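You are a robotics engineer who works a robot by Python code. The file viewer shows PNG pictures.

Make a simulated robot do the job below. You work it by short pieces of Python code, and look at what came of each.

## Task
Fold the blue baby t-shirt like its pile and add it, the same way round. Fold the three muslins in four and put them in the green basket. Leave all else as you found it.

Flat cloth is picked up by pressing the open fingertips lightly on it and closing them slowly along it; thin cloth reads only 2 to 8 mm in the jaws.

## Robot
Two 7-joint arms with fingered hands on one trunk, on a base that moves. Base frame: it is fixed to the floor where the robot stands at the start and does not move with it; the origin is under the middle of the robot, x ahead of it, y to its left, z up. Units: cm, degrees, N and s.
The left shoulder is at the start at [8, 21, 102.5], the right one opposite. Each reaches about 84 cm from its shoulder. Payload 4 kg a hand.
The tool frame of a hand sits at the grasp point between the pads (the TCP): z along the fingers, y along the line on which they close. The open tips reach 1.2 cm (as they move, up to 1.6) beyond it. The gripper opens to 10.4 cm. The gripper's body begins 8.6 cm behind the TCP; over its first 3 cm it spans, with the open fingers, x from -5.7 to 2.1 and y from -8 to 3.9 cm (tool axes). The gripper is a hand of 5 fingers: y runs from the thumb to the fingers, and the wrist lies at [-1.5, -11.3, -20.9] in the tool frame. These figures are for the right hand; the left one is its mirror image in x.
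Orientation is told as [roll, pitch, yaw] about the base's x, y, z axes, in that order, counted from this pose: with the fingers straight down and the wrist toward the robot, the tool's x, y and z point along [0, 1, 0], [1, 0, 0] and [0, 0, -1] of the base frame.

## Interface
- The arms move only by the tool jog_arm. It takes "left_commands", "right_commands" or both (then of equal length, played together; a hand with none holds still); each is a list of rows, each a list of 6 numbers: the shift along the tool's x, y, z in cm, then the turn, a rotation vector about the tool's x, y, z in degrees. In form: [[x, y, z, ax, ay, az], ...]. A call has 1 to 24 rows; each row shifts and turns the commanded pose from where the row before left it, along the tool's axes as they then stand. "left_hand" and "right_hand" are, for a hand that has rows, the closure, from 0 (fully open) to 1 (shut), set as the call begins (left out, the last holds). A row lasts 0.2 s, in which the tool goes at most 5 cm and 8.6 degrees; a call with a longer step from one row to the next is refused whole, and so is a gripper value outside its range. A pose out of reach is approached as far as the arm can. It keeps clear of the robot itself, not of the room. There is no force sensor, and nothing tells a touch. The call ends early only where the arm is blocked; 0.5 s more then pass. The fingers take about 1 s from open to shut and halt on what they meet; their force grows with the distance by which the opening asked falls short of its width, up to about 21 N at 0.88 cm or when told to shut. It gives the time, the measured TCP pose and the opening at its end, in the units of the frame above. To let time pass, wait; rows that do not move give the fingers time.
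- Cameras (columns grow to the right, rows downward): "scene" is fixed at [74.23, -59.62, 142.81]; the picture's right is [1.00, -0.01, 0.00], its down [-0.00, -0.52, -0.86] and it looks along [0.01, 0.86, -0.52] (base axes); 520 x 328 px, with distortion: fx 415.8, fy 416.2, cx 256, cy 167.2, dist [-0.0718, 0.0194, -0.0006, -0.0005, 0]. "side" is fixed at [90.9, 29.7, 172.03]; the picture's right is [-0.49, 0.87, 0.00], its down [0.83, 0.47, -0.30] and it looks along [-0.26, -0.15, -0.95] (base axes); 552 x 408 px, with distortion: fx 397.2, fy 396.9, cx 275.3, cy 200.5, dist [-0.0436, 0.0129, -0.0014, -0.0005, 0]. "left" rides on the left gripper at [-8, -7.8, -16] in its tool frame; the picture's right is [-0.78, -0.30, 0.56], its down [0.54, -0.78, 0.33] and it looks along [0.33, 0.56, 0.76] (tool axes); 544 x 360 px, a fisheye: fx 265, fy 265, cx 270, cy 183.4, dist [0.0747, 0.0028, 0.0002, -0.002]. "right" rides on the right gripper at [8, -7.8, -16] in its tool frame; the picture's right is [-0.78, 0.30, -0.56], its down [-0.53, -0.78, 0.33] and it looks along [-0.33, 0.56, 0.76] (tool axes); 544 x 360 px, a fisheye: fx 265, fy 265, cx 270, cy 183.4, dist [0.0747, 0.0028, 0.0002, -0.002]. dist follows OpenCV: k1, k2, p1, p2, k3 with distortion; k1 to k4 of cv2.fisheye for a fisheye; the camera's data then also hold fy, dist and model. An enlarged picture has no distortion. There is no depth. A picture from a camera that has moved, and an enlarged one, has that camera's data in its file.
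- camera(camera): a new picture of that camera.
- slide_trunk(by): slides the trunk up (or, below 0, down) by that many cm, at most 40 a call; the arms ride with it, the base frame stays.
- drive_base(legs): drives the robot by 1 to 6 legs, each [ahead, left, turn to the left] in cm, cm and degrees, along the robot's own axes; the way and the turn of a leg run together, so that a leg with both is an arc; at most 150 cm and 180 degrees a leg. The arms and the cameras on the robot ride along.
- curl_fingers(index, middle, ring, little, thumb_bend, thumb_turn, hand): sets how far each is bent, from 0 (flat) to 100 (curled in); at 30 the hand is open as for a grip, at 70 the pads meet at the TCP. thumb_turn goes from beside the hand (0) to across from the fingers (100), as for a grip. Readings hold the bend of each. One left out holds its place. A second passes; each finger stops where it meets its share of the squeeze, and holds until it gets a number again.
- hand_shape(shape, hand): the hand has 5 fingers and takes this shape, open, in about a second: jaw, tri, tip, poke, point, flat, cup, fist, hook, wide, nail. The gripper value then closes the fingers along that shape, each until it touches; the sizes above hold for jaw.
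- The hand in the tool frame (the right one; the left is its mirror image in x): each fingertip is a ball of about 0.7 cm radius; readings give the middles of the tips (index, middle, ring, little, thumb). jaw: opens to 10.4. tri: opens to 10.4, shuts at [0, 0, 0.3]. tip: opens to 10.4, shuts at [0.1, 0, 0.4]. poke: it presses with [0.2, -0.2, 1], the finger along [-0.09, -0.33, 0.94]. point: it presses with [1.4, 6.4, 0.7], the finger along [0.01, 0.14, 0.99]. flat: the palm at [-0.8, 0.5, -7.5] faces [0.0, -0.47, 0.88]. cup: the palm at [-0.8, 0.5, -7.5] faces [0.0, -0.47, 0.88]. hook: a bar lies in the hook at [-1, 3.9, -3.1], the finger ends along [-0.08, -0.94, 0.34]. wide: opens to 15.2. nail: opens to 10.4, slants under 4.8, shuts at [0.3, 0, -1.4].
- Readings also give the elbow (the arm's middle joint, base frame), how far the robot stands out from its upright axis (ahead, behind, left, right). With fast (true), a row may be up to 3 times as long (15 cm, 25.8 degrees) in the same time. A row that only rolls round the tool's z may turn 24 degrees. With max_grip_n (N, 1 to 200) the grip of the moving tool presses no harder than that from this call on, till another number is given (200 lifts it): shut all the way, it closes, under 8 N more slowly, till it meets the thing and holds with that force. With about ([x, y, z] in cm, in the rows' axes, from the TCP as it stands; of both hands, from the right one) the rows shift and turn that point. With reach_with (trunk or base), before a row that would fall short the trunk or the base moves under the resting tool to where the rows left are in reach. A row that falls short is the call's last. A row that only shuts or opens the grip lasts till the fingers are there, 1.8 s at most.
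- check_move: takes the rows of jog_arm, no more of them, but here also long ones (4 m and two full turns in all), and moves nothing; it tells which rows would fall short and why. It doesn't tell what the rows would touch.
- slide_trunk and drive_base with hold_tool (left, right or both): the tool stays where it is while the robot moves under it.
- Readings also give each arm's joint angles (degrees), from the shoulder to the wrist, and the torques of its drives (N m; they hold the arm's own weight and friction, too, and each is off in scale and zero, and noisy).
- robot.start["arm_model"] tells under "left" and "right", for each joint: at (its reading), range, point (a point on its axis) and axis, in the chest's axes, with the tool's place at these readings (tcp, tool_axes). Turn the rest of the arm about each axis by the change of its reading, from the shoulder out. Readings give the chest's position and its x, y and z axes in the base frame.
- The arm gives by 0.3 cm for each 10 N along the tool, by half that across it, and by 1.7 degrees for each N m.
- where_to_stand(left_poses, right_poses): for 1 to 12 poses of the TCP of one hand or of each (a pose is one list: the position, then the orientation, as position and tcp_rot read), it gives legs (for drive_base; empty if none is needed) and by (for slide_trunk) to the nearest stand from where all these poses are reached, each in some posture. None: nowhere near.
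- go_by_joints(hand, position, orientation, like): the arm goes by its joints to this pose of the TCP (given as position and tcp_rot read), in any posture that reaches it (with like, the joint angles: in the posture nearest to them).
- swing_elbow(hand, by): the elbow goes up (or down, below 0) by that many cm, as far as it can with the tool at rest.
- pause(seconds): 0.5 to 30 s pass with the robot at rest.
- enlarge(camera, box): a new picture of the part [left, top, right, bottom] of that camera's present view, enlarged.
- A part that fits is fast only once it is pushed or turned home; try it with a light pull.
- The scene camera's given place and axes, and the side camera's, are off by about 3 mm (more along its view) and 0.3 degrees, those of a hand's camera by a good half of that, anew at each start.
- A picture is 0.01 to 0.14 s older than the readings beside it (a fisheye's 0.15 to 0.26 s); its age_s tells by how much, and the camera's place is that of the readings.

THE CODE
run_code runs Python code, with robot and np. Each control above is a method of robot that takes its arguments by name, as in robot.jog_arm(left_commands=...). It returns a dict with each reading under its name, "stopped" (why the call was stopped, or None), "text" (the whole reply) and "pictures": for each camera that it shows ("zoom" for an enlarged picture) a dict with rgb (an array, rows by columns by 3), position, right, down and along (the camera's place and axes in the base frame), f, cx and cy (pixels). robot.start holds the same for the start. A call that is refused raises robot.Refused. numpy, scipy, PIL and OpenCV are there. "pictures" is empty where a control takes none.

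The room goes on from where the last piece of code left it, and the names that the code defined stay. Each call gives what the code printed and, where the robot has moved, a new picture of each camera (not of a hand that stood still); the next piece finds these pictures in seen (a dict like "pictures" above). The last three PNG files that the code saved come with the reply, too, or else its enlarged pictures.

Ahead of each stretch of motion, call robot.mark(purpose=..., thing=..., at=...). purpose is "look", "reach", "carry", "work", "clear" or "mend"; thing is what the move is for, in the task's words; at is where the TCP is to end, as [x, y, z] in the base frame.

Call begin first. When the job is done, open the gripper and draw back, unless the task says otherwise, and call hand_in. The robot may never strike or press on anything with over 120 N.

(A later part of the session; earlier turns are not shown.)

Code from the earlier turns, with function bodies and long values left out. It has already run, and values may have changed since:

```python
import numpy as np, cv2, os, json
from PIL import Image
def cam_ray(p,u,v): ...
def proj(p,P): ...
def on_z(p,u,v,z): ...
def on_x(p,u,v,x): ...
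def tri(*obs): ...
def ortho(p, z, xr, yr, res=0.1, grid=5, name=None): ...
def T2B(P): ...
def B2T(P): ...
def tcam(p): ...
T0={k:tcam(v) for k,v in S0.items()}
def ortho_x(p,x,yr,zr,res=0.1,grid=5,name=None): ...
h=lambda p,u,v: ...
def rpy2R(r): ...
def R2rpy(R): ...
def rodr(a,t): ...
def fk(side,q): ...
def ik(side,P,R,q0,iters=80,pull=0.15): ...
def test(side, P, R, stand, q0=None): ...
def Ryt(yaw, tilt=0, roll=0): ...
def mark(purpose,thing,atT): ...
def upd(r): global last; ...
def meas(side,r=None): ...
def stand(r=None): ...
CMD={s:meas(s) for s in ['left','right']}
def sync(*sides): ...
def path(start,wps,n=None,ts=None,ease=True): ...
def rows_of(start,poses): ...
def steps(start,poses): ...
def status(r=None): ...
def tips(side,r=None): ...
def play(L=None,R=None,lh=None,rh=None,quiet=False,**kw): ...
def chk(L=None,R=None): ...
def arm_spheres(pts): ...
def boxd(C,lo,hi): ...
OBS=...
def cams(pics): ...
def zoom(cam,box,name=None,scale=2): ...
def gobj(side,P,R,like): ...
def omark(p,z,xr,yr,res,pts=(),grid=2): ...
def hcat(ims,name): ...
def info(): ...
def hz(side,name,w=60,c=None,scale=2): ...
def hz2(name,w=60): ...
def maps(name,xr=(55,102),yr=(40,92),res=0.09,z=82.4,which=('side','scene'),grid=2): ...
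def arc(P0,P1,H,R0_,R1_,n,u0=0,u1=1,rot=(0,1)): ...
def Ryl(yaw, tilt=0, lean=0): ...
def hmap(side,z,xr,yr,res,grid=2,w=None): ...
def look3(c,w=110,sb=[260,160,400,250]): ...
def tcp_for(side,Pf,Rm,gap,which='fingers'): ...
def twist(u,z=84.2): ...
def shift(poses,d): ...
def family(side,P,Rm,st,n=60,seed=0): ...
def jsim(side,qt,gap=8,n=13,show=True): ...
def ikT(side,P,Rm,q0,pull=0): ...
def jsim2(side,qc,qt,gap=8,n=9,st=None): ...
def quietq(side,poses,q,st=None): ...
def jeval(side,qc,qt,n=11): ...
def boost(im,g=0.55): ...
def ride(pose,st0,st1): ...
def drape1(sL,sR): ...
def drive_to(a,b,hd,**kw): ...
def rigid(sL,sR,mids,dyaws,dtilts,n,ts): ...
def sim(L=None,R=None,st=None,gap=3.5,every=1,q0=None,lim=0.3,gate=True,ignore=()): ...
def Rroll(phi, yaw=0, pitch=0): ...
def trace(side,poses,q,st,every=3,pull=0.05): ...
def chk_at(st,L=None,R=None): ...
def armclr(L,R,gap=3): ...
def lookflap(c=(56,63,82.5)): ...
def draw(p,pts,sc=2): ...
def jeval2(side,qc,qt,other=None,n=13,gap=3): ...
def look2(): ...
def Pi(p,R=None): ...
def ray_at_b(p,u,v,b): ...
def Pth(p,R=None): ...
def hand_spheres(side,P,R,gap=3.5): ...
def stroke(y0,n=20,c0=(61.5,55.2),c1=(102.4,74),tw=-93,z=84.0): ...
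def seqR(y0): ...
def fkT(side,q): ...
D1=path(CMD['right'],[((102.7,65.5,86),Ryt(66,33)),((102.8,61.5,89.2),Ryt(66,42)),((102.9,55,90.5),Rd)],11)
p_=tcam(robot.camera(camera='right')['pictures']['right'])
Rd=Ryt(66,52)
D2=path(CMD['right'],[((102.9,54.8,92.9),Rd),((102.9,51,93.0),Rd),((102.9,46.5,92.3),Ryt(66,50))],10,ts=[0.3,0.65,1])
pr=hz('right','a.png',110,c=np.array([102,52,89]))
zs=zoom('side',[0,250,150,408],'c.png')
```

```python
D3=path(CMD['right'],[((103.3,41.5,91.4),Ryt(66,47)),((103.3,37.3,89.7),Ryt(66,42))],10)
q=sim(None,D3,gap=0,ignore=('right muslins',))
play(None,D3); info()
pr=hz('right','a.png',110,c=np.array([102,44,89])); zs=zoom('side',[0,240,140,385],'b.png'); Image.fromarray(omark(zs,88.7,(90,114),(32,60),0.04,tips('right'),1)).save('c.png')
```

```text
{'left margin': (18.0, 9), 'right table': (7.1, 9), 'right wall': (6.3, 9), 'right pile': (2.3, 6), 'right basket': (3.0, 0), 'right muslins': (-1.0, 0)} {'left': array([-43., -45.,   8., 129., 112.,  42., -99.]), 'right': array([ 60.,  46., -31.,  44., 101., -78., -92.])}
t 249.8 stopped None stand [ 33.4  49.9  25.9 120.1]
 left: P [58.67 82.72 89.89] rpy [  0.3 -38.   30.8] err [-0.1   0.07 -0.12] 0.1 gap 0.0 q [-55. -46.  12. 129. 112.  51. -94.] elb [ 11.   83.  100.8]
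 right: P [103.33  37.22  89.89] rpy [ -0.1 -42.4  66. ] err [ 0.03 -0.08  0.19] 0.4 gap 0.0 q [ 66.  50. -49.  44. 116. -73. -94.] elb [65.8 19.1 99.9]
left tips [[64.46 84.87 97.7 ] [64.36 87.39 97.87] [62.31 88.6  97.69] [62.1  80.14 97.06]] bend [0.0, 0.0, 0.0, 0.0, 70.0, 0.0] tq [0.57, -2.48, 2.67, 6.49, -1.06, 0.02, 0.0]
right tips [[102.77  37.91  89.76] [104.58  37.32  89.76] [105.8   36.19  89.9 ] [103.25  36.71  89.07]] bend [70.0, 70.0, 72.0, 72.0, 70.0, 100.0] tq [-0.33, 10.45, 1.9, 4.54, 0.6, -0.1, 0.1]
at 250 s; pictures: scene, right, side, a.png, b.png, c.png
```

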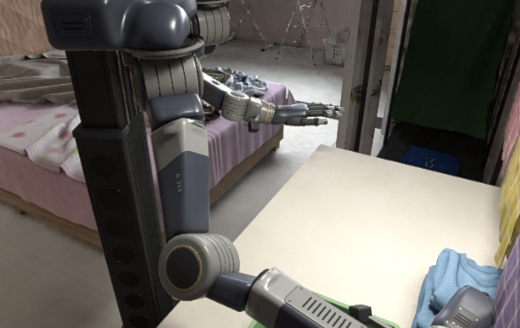

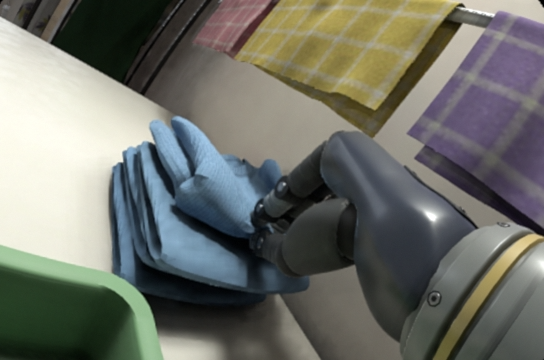

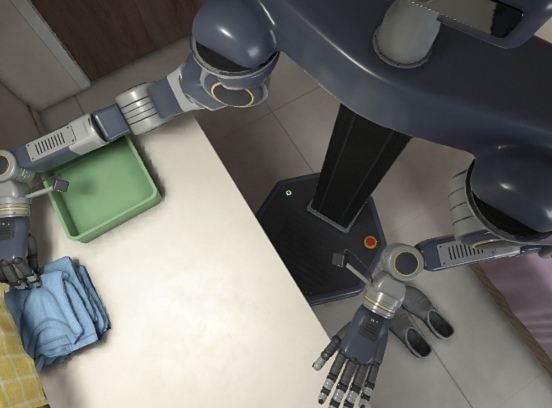

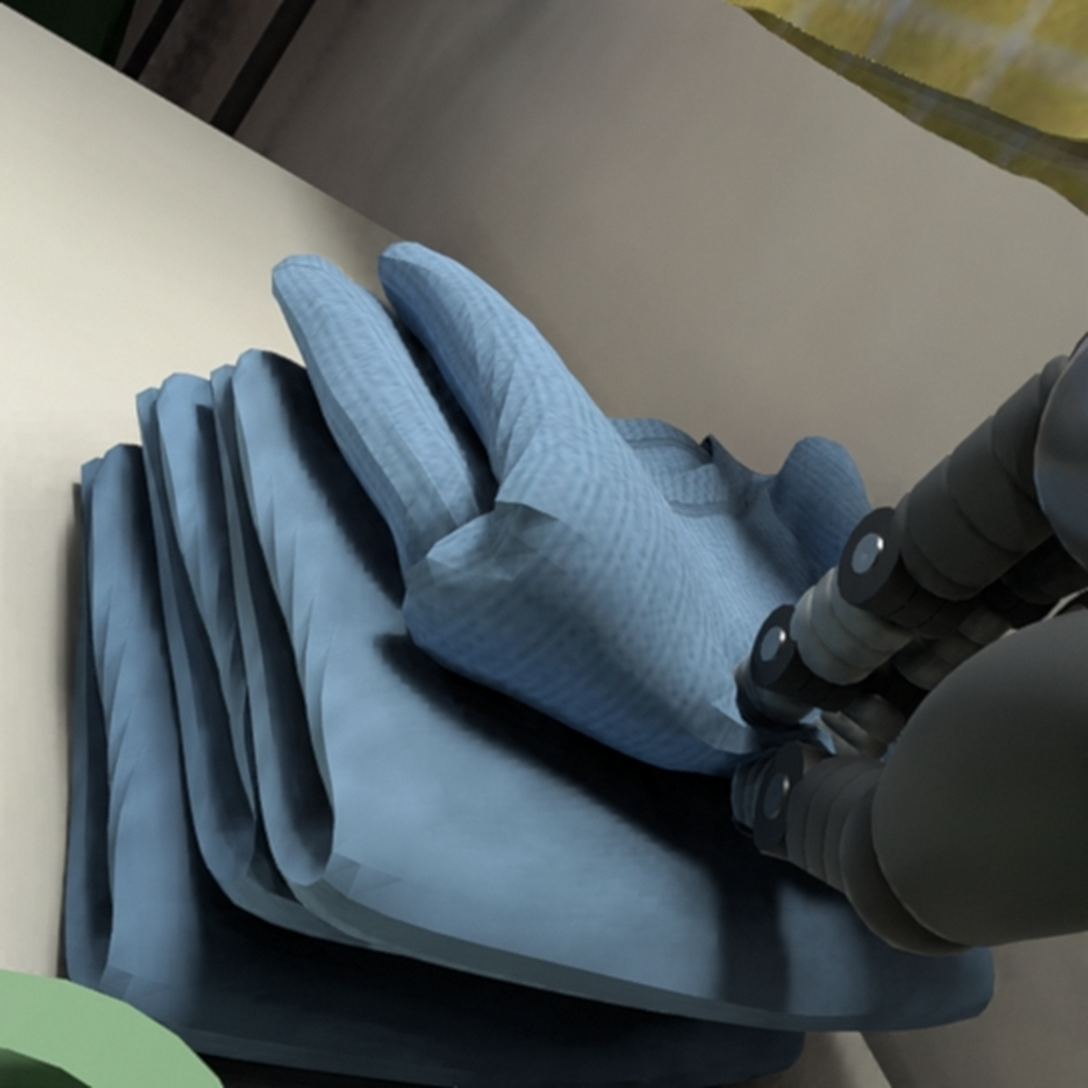

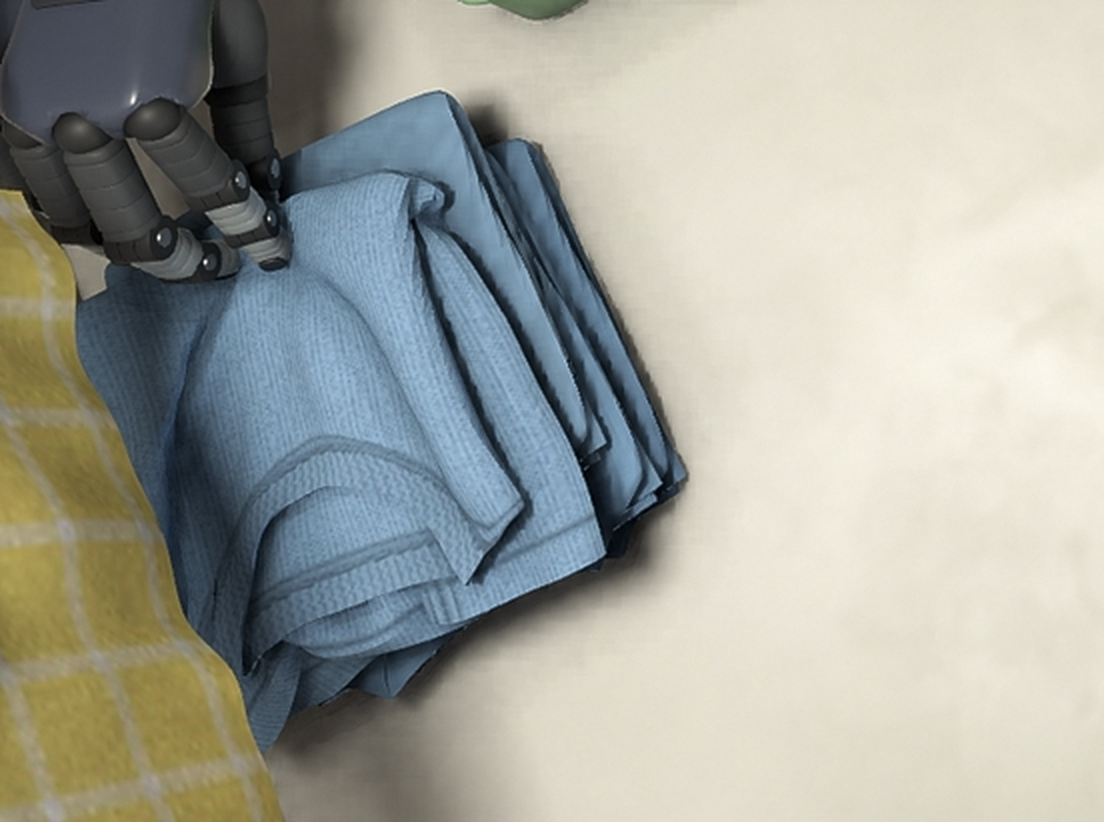

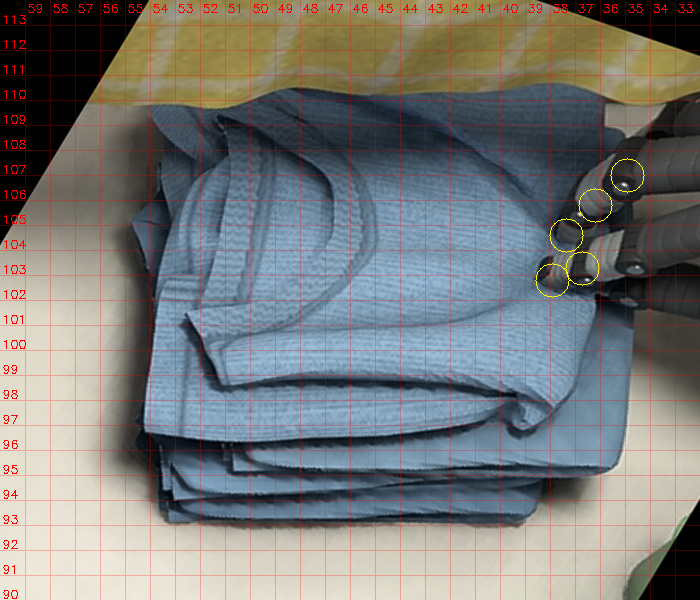

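```python
print('pile top corner now',tri(h(pr,325,880),h(zs,445,92)))
print('near hem corner',tri(h(pr,275,270),h(zs,605,555)))
print('near shoulder',tri(h(pr,382,252),h(zs,523,505)))
print('near fold corner',tri(h(pr,408,600),h(zs,445,200)))
print('far collar corner',tri(h(pr,710,437),h(zs,250,668)))
z0=zoom('side',[0,250,125,375]); z1=zoom('scene',[400,240,520,328])
hcat([omark(z0,87.3,(92,114),(32,58),0.04,[],1),omark(z1,87.3,(92,114),(32,58),0.04,[],1)],'a.png')
hcat([omark(T0['side'],82.5,(88,114),(30,60),0.05,[],2),omark(z0,82.5,(88,114),(30,60),0.05,[],2)],'b.png')
```

```text
pile top corner now (array([95.7, 35. , 87.4]), [0.07, 0.07])
near hem corner (array([96.9, 54.2, 88.2]), [0.05, 0.05])
near shoulder (array([97.9, 51.6, 90.5]), [0.04, 0.04])
near fold corner (array([96.8, 39.4, 88.8]), [0.01, 0.01])
far collar corner (array([108.2,  51.6,  90.5]), [0.07, 0.07])
at 250 s; pictures: a.png, b.png
```

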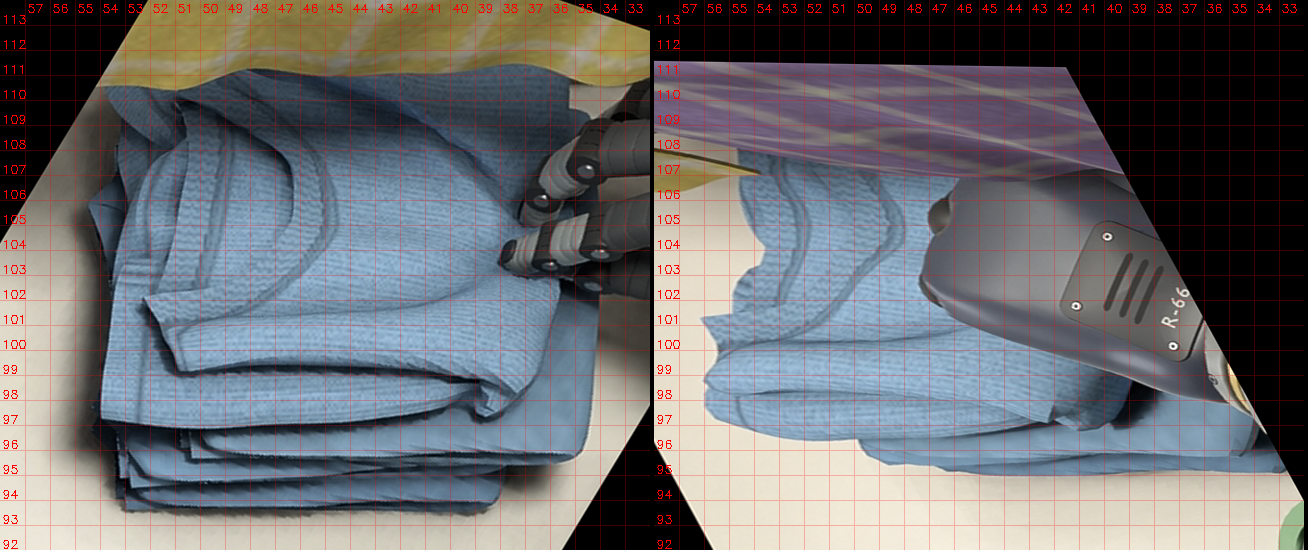

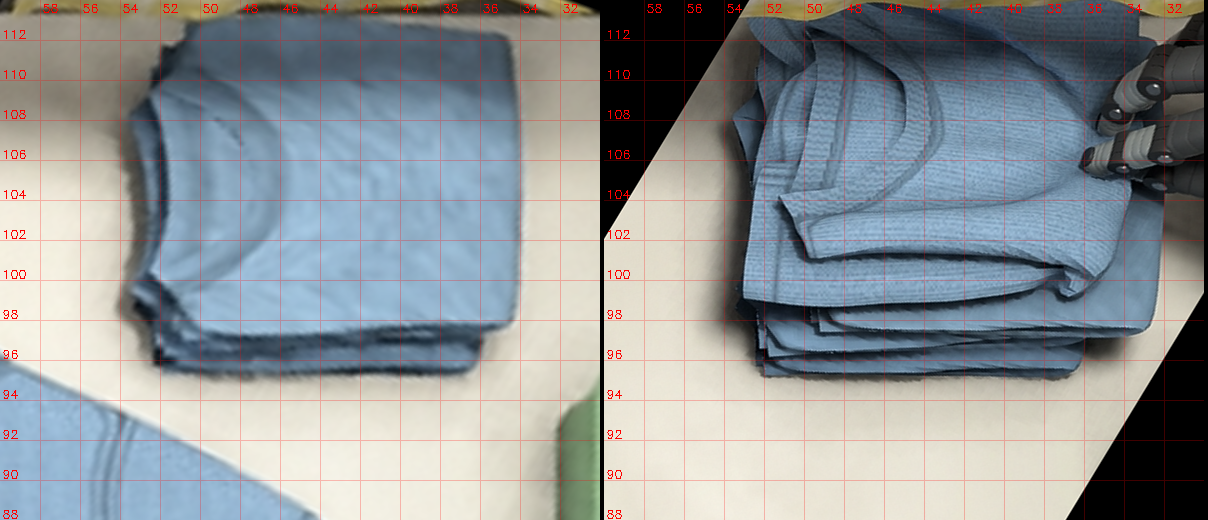

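```python
Re=Ryt(78,40); Pe=np.array([102.5,37.0,89.8])
D4=path(CMD['right'],[(Pe,Re)],4)
D5=[(Pe+[0,0,0.15],Re),(Pe+[0,0,0.35],Re)]+path((Pe+[0,0,0.35],Re),[(Pe+[-0.6,-2.8,0.6],Re),(Pe+[-3,-5,2.0],Ryt(70,38))],6)
q=sim(None,D4+D5,gap=2.5,ignore=('right muslins',))
play(None,D4,quiet=True)
mark('clear','blue baby t-shirt',D5[-1][0]); play(None,D5,rh=0.74)
pr=hz('right','a.png',100,c=np.array([103,44,89])); zs=zoom('side',[0,240,140,385],'b.png'); Image.fromarray(omark(zs,89,(90,114),(32,60),0.04,[],1)).save('c.png')
```

```text
{'left margin': (18.0, 11), 'right margin': (22.3, 7), 'right elbowbend': (24.3, 7), 'right table': (6.6, 0), 'right wall': (6.1, 0), 'right pile': (3.1, 0), 'right basket': (3.9, 11), 'right muslins': (-1.1, 5)} {'left': array([ -42.,  -44.,    8.,  129.,  113.,   41., -100.]), 'right': array([ 70.,  49., -38.,  48., 102., -87., -88.])}
t 253.1 stopped None stand [ 33.4  49.8  25.9 120.1]
 left: P [58.68 82.71 89.9 ] rpy [  0.3 -38.   30.8] err [-0.09  0.06 -0.11] 0.1 gap 0.0 q [-55. -46.  12. 129. 113.  51. -94.] elb [ 10.7  83.2 101.1]
 right: P [99.42 31.76 91.73] rpy [ -0.1 -38.1  69.9] err [-0.08 -0.24 -0.07] 0.2 gap 2.88 q [ 75.  52. -52.  49. 114. -82. -90.] elb [ 63.6  16.2 100.8]
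at 253 s; pictures: scene, right, side, a.png, b.png, c.png
```

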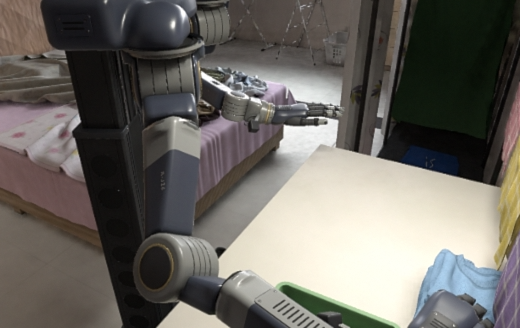

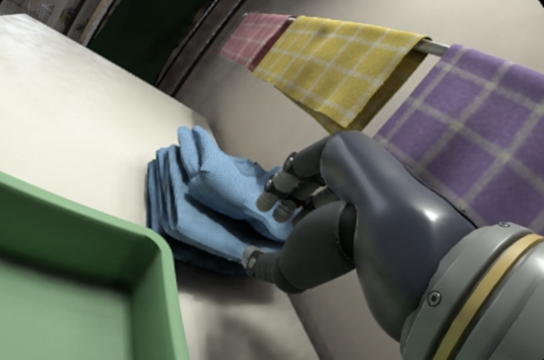

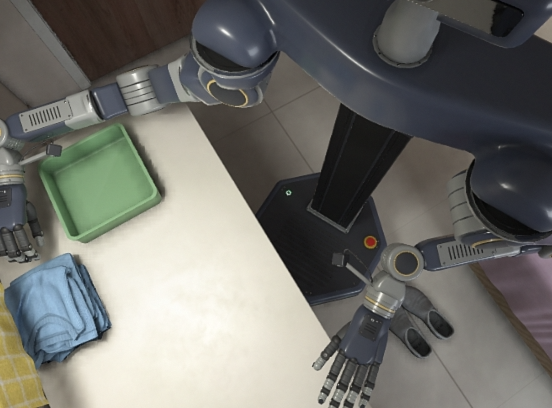

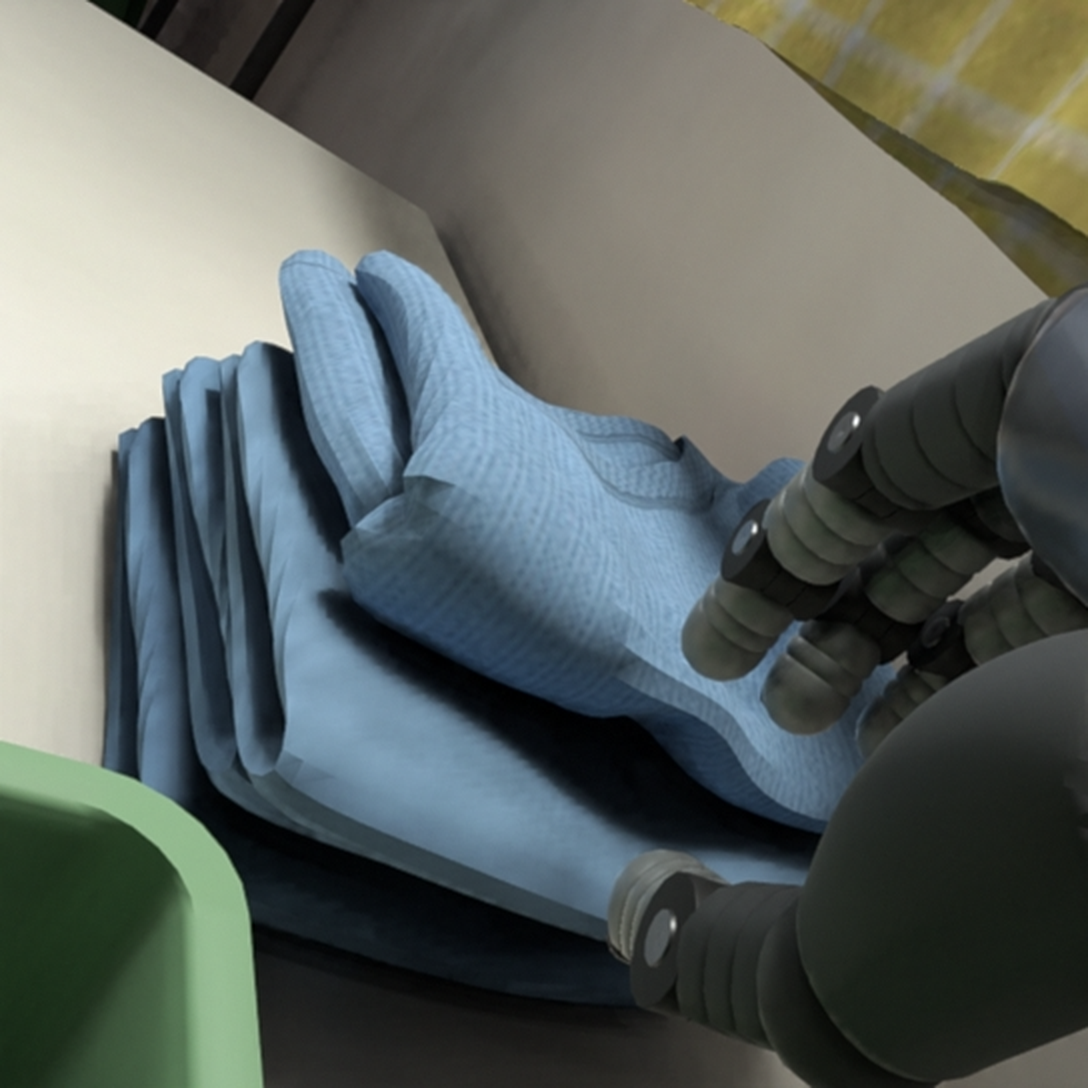

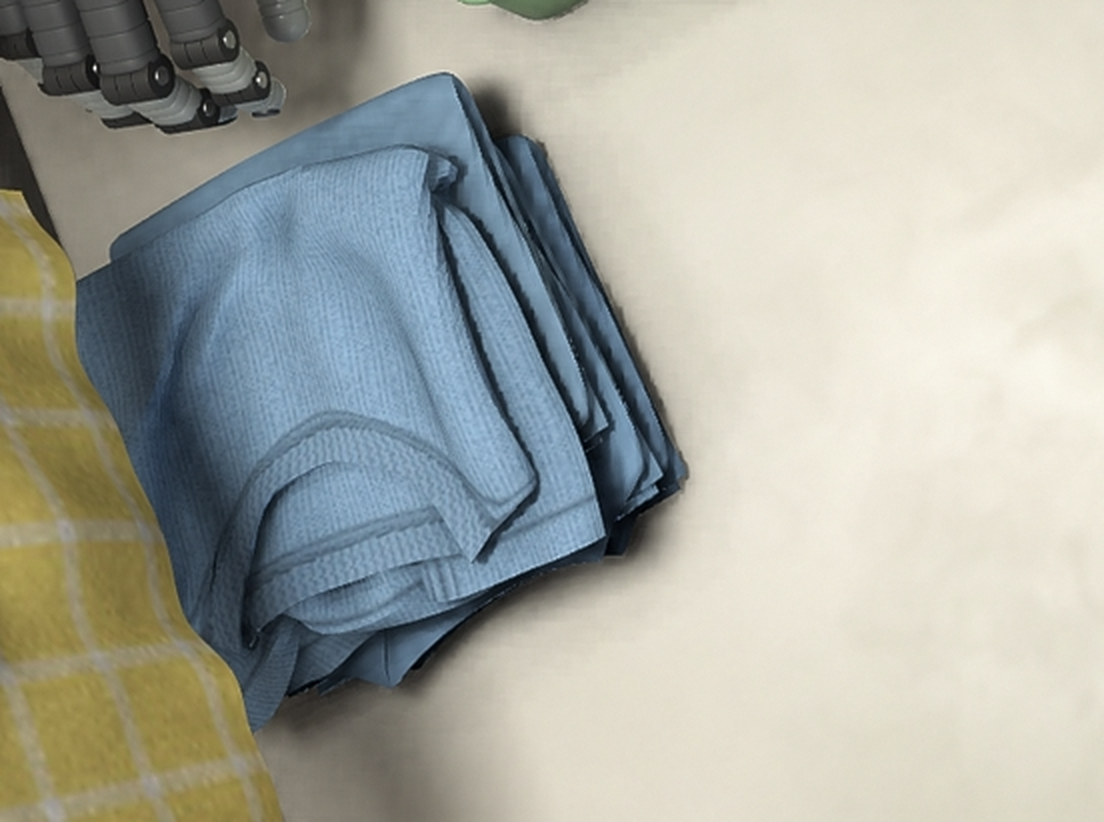

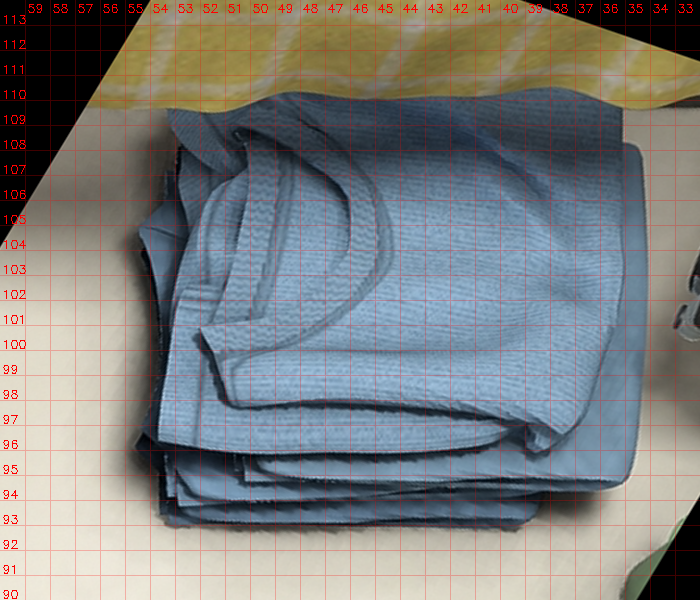

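```python
import inspect
status()
print(OBS)
```

```text
t 253.1 stopped None stand [ 33.4  49.8  25.9 120.1]
 left: P [58.68 82.71 89.9 ] rpy [  0.3 -38.   30.8] err [-0.09  0.06 -0.11] 0.1 gap 0.0 q [-55. -46.  12. 129. 113.  51. -94.] elb [ 10.7  83.2 101.1]
 right: P [99.42 31.76 91.73] rpy [ -0.1 -38.1  69.9] err [-0.08 -0.24 -0.07] 0.2 gap 2.88 q [ 75.  52. -52.  49. 114. -82. -90.] elb [ 63.6  16.2 100.8]
{'table': ((56, 3.5, 78), (113.5, 94.6, 82)), 'wall': ((114.3, -50, 0), (130, 150, 250)), 'rail': ((104.1, 5, 111.8), (105.6, 94, 113.4)), 'pile': ((95.2, 36.6, 82), (110, 53.6, 87.8)), 'basket': ((72, 11.5, 82), (93.8, 33.3, 89)), 'muslins': ((103.3, 9, 100.3), (106.2, 90.5, 113.5))}
at 253 s; pictures: none, as the robot has not moved
```

```python
ps=zoom('side',[0,240,140,385],'a.png')
pc=zoom('scene',[400,240,520,328],'b.png')
r=robot.camera(camera='right')['pictures']['right']
Image.fromarray(r['rgb']).resize((1088,720),Image.LANCZOS).save('c.png')
```

```text
at 253 s; pictures: a.png, b.png, c.png
```

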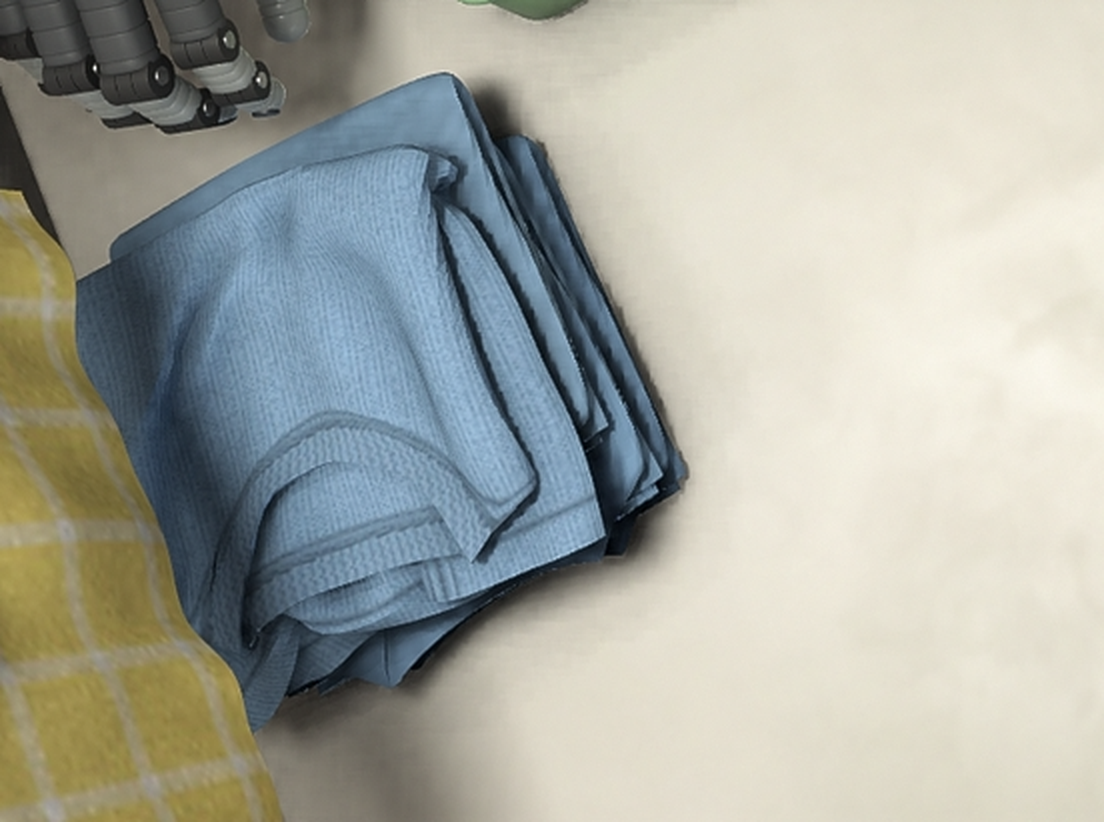

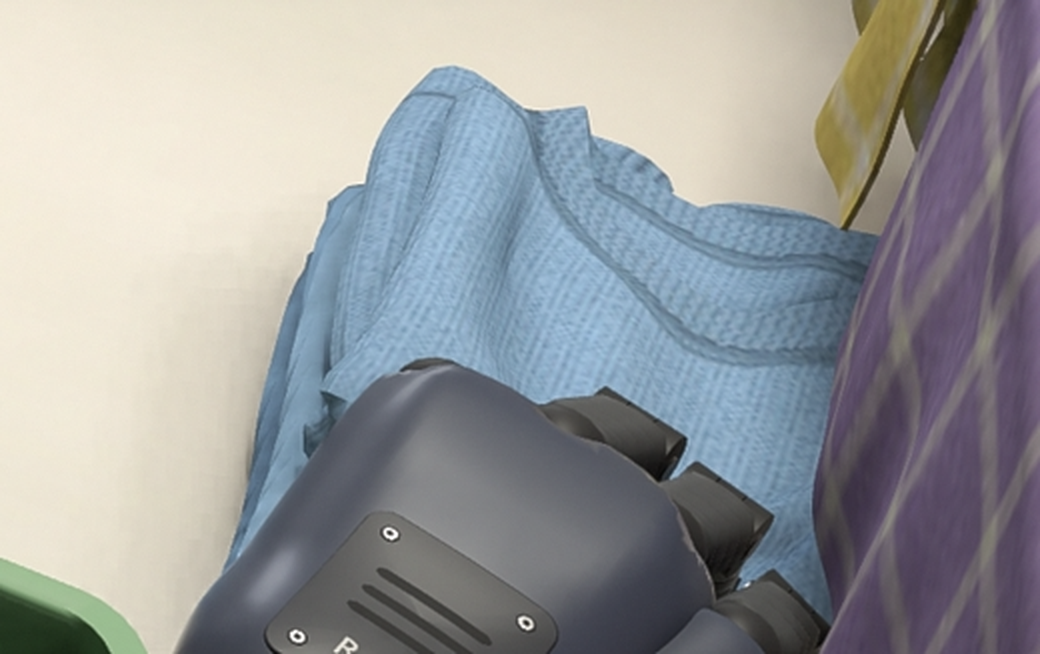

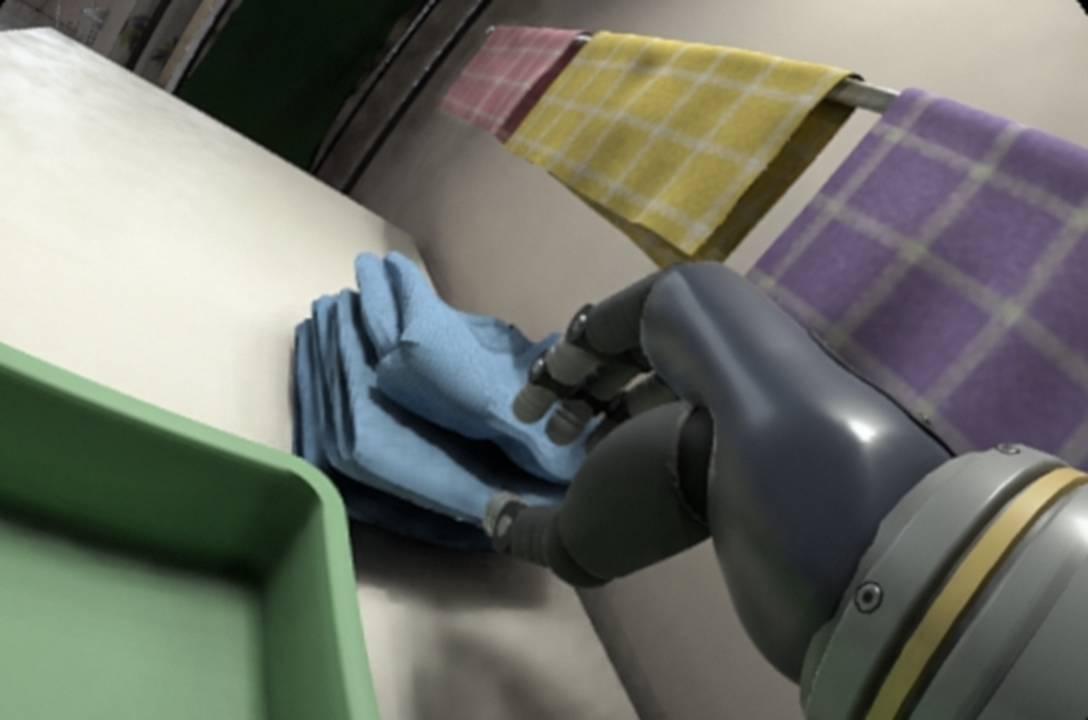

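```python
pr=zoom('right',[135,115,305,290],'a.png')
for nm,(u,v),z in [('top near fold',(445,74),87.2),('top far fold',(114,245),87.2),('top mid fold',(270,142),87.2),('top near collar',(607,428),86.8),('2nd near fold',(525,138),85.3),('mine near fold',(420,148),89.5),('mine mid fold',(300,168),89),('mine far',(80,281),88.5),('mine hem near',(605,542),88.5),('mine shoulder near',(535,495),90.3)]:
    print(nm,np.round(on_z(ps,*h(ps,u,v),z),1))
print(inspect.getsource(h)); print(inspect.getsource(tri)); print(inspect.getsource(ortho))
im0=ortho(T0['side'],87.3,(90,115),(28,60),0.04,2); im1=ortho(ps,87.3,(90,115),(28,60),0.04,2)
Image.fromarray(np.vstack([im0,im1])).save('b.png')
```

```text
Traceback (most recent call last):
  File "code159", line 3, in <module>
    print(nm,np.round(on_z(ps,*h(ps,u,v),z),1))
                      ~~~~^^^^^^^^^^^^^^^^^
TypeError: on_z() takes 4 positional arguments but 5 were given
at 253 s; pictures: a.png
```

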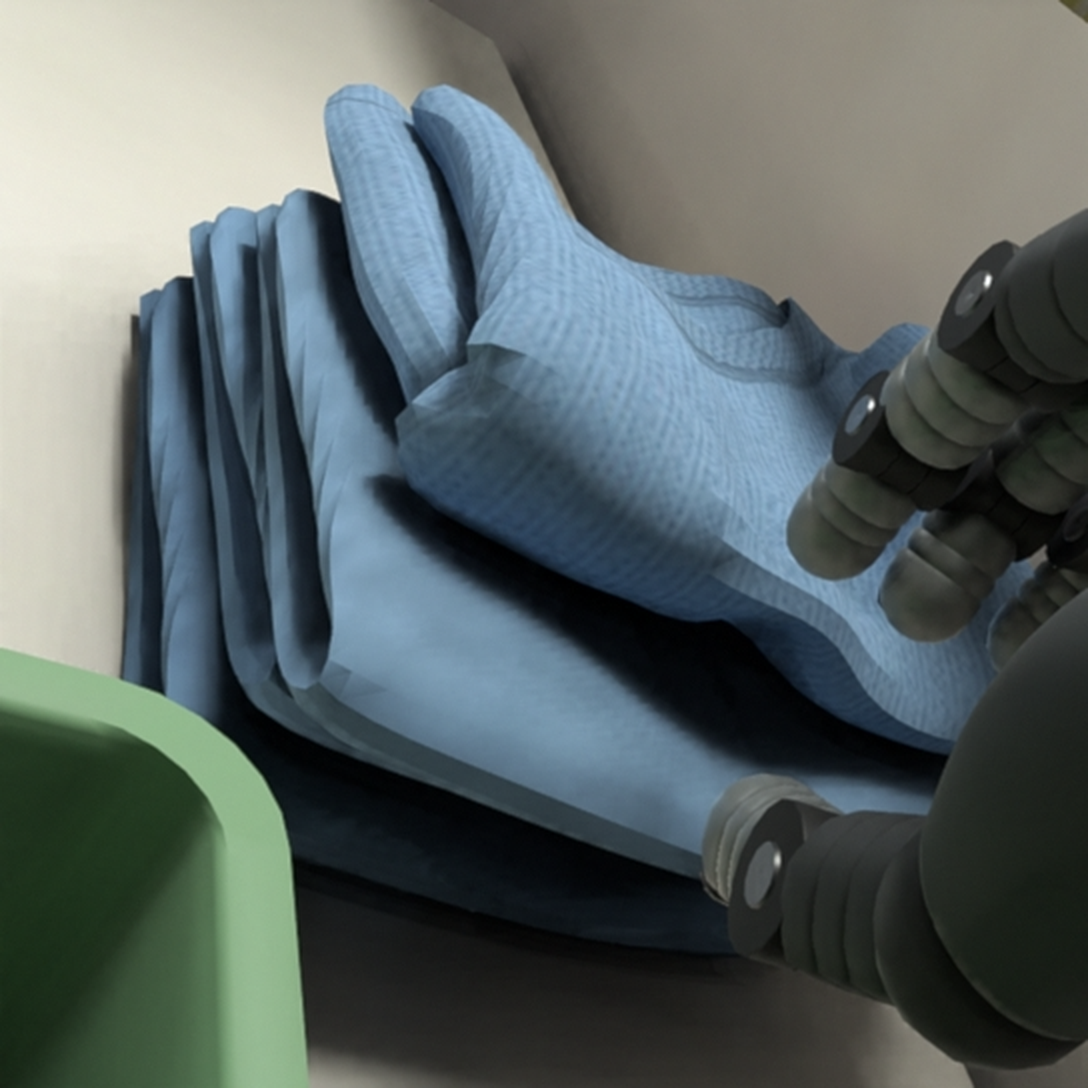

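```python
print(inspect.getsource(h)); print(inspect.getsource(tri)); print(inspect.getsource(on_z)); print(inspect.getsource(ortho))
for nm,(u,v),z in [('top near fold',(445,74),87.2),('top far fold',(114,245),87.2),('top mid fold',(270,142),87.2),('top near collar',(607,428),86.8),('2nd near fold',(525,138),85.3),('1st near fold',(525,138),83.5),('mine near fold',(420,148),89.5),('mine mid fold',(300,168),89),('mine far',(80,281),88.5),('mine hem near',(605,542),88.5),('mine shoulder near',(535,495),90.3)]:
    print(nm,np.round(on_z(*h(ps,u,v),z),1))
im0=ortho(T0['side'],87.3,(90,115),(28,60),0.04,2); im1=ortho(ps,87.3,(90,115),(28,60),0.04,2)
Image.fromarray(np.vstack([im0,im1])).save('b.png')
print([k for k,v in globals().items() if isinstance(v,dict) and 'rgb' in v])
```

```text
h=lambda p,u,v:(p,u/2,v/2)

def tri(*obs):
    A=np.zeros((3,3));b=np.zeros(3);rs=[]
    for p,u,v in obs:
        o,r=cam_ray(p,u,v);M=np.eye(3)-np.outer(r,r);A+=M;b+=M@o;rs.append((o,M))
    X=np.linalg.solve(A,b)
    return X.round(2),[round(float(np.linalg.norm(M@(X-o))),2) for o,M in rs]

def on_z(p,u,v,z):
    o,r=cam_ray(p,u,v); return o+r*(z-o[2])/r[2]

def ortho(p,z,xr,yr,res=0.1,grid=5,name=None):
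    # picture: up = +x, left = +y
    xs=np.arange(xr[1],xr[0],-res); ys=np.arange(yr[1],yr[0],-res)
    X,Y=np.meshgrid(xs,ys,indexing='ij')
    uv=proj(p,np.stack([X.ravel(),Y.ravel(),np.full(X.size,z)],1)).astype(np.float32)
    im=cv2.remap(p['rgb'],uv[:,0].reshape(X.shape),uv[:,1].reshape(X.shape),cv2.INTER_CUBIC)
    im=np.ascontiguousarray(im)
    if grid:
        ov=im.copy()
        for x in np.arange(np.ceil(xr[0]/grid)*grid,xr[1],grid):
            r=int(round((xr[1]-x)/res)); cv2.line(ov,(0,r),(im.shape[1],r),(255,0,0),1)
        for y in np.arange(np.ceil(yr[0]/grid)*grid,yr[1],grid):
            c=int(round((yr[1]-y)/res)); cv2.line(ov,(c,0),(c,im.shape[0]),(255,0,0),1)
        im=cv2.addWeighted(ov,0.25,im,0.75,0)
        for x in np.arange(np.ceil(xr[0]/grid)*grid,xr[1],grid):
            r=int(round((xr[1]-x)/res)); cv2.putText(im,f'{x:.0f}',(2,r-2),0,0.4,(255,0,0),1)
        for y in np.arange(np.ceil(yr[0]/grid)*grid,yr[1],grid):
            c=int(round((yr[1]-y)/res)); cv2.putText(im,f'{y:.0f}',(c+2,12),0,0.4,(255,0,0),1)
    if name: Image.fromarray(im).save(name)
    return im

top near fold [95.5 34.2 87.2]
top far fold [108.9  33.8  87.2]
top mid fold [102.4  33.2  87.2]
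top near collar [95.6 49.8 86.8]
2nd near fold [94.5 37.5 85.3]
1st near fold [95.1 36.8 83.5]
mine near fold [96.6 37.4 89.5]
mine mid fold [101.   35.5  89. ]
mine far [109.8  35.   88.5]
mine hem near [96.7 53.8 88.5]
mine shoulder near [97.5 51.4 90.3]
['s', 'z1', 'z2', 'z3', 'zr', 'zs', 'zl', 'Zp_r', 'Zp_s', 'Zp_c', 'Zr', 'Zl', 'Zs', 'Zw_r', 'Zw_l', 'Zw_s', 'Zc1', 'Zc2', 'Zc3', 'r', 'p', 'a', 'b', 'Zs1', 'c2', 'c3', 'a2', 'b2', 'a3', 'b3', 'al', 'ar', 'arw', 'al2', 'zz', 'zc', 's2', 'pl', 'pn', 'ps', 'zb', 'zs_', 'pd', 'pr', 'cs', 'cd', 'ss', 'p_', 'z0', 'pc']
at 253 s; pictures: b.png
```

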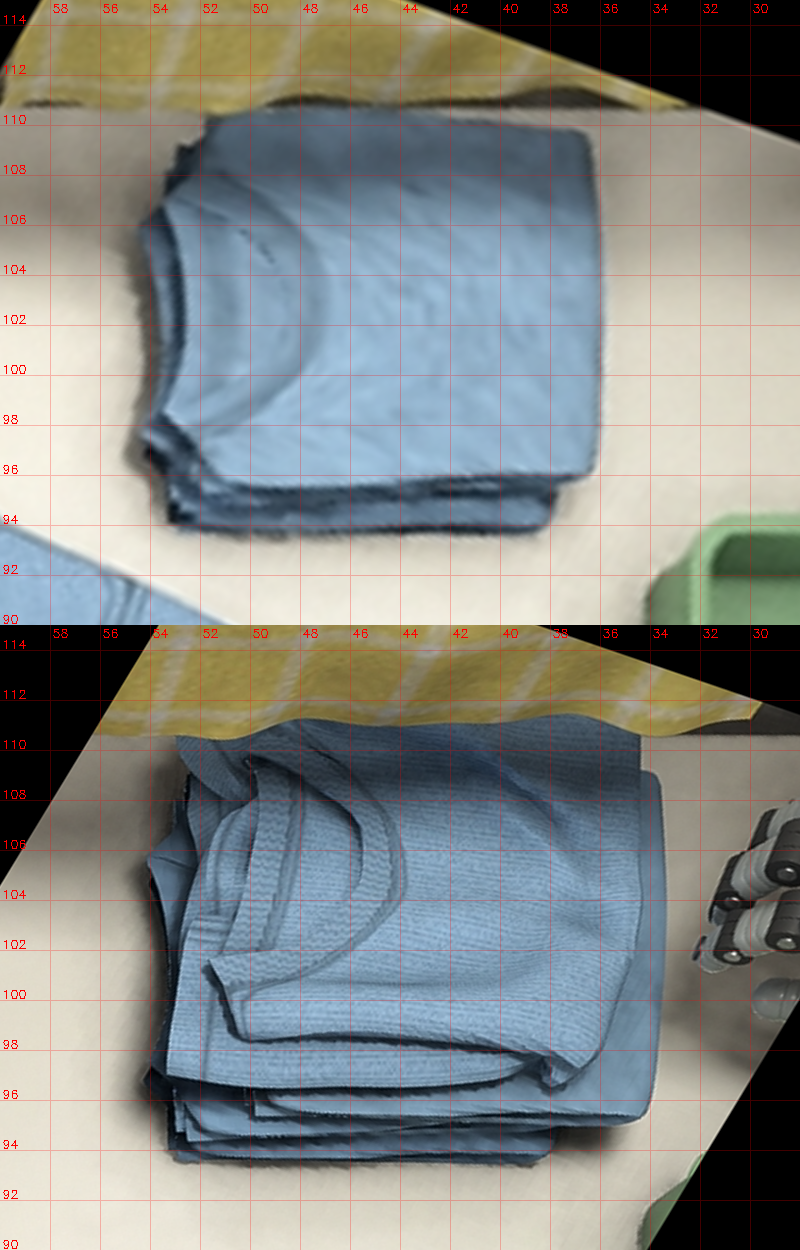

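```python
for nm,a_,b_ in [('mine fold corner low',(457,166),(400,418)),('mine fold crease top',(424,150),(470,346)),('hem near',(604,538),(333,95)),('shoulder near',(534,495),(425,92)),('mine mid fold',(300,168),(722,570)),('pile top near fold',(450,76),(325,668)),('pile top near collar',(596,420),(292,192)),('2nd near collar',(640,480),(225,210)),('1st near collar',(685,478),(150,292))]:
    print(nm,tri(h(ps,*a_),h(pr,*b_)))
for nm,b_,z in [('2nd fold',(240,690),84.6),('top fold low',(295,688),86.0),('top fold mid',(700,868),86.6),('1st fold near',(300,865),82.5)]:
    print(nm,on_z(*h(pr,*b_),z).round(1))
print(pr['position'])
```

```text
mine fold corner low (array([95.7, 38.8, 89.5]), [0.01, 0.01])
mine fold crease top (array([95.7, 38.3, 91.3]), [0.08, 0.08])
hem near (array([96.7, 53.7, 88.7]), [0.08, 0.08])
shoulder near (array([97.5, 51.4, 90.5]), [0.1, 0.1])
mine mid fold (array([100.3,  36.2,  90.6]), [0.01, 0.01])
pile top near fold (array([95.1, 34.7, 87.9]), [0.11, 0.11])
pile top near collar (array([95.7, 49.5, 87.7]), [0.16, 0.16])
2nd near collar (array([95.7, 51.9, 85.7]), [0.04, 0.04])
1st near collar (array([95.2, 52.2, 83. ]), [0.08, 0.08])
2nd fold [95.7 37.8 84.6]
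top fold low [95.7 36.5 86. ]
top fold mid [102.1  34.   86.6]
1st fold near [97.8 36.6 82.5]
[86.5 19.7 99.6]
at 253 s; pictures: none, as the robot has not moved
```

```python
Rp=Ryt(70,40)
A0=tcp_for('right',(99.8,34.8,88.65),Rp,3.5,'thumb'); A1=tcp_for('right',(100.6,37.1,88.65),Rp,0.3,'thumb')
print(A0,A1,'fingers',A0+Rp@np.array([-.3,2.47,.35]),A1+Rp@np.array([-.3,.87,.35]))
R1=path(CMD['right'],[(A0,Rp)],4)
R2=path((A0,Rp),[(A1,Rp)],5,ease=False)
A2=A1+np.array([-0.8,-2.3,0.25])
R3=path((A1,Rp),[(A2,Rp)],4)
sim(R=R1+R2+R3,gap=3,gate=False); chk(R=R1+R2+R3)
print(tips('right').round(1))
```

```text
[100.4  36.4  90.5] [100.8  37.5  89.4] fingers [101.4  38.3  91.8] [101.3  38.3  89.7]
{'left margin': (18.0, 0), 'right table': (6.4, 8), 'right pile': (2.9, 8), 'right basket': (2.7, 12), 'right muslins': (-0.2, 0)} {'left': array([ -41.,  -44.,    8.,  129.,  113.,   41., -100.]), 'right': array([ 66.,  46., -36.,  48., 102., -84., -91.])}
every row is in reach
right fingertips at the last pose, as now bent (base frame): [[105.4, -16.4, 90.7], [106.5, -17.7, 90.7], [107.4, -19.2, 91.0], [107.9, -20.7, 92.1], [103.2, -19.1, 88.0]]
[[ 99.5  33.7  92.7]
 [101.1  33.2  92.7]
 [102.6  32.3  93. ]
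 [103.8  31.3  94.1]
 [ 98.9  30.3  90.1]]
at 253 s; pictures: scene, side
```

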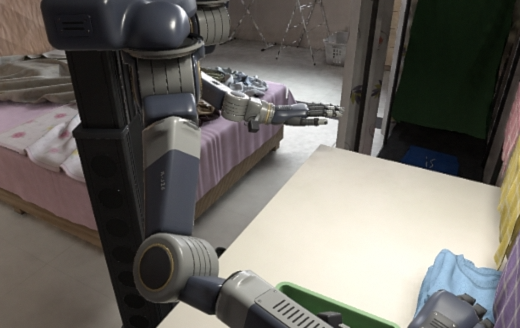

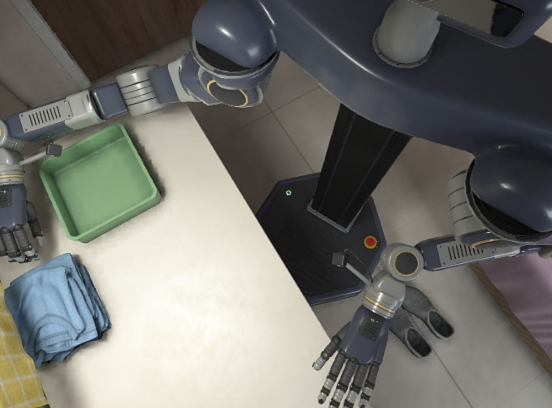

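```python
mark('mend','blue t-shirt',A1)
play(R=R1,rh=0.66)
hz('right','a.png',70); ps=zoom('side',[0,240,140,385],'b.png')
print(tips('right').round(1))
```

```text
t 254.3 stopped None stand [ 33.5  49.9  25.9 120.1]
 left: P [58.69 82.72 89.89] rpy [  0.2 -38.   30.9] err [-0.07  0.07 -0.12] 0.1 gap 0.0 q [-55. -46.  12. 129. 112.  51. -94.] elb [ 10.7  83.2 101.1]
 right: P [100.32  36.28  90.52] rpy [  0.  -39.7  70. ] err [-0.06 -0.12  0.05] 0.3 gap 3.58 q [ 71.  49. -51.  50. 113. -78. -91.] elb [64.  18.2 99.6]
[[100.5  38.5  91.8]
 [102.1  37.9  91.8]
 [103.6  37.1  92.2]
 [104.8  36.   93.2]
 [ 99.7  34.5  88.6]]
at 254 s; pictures: scene, right, side, a.png, b.png
```

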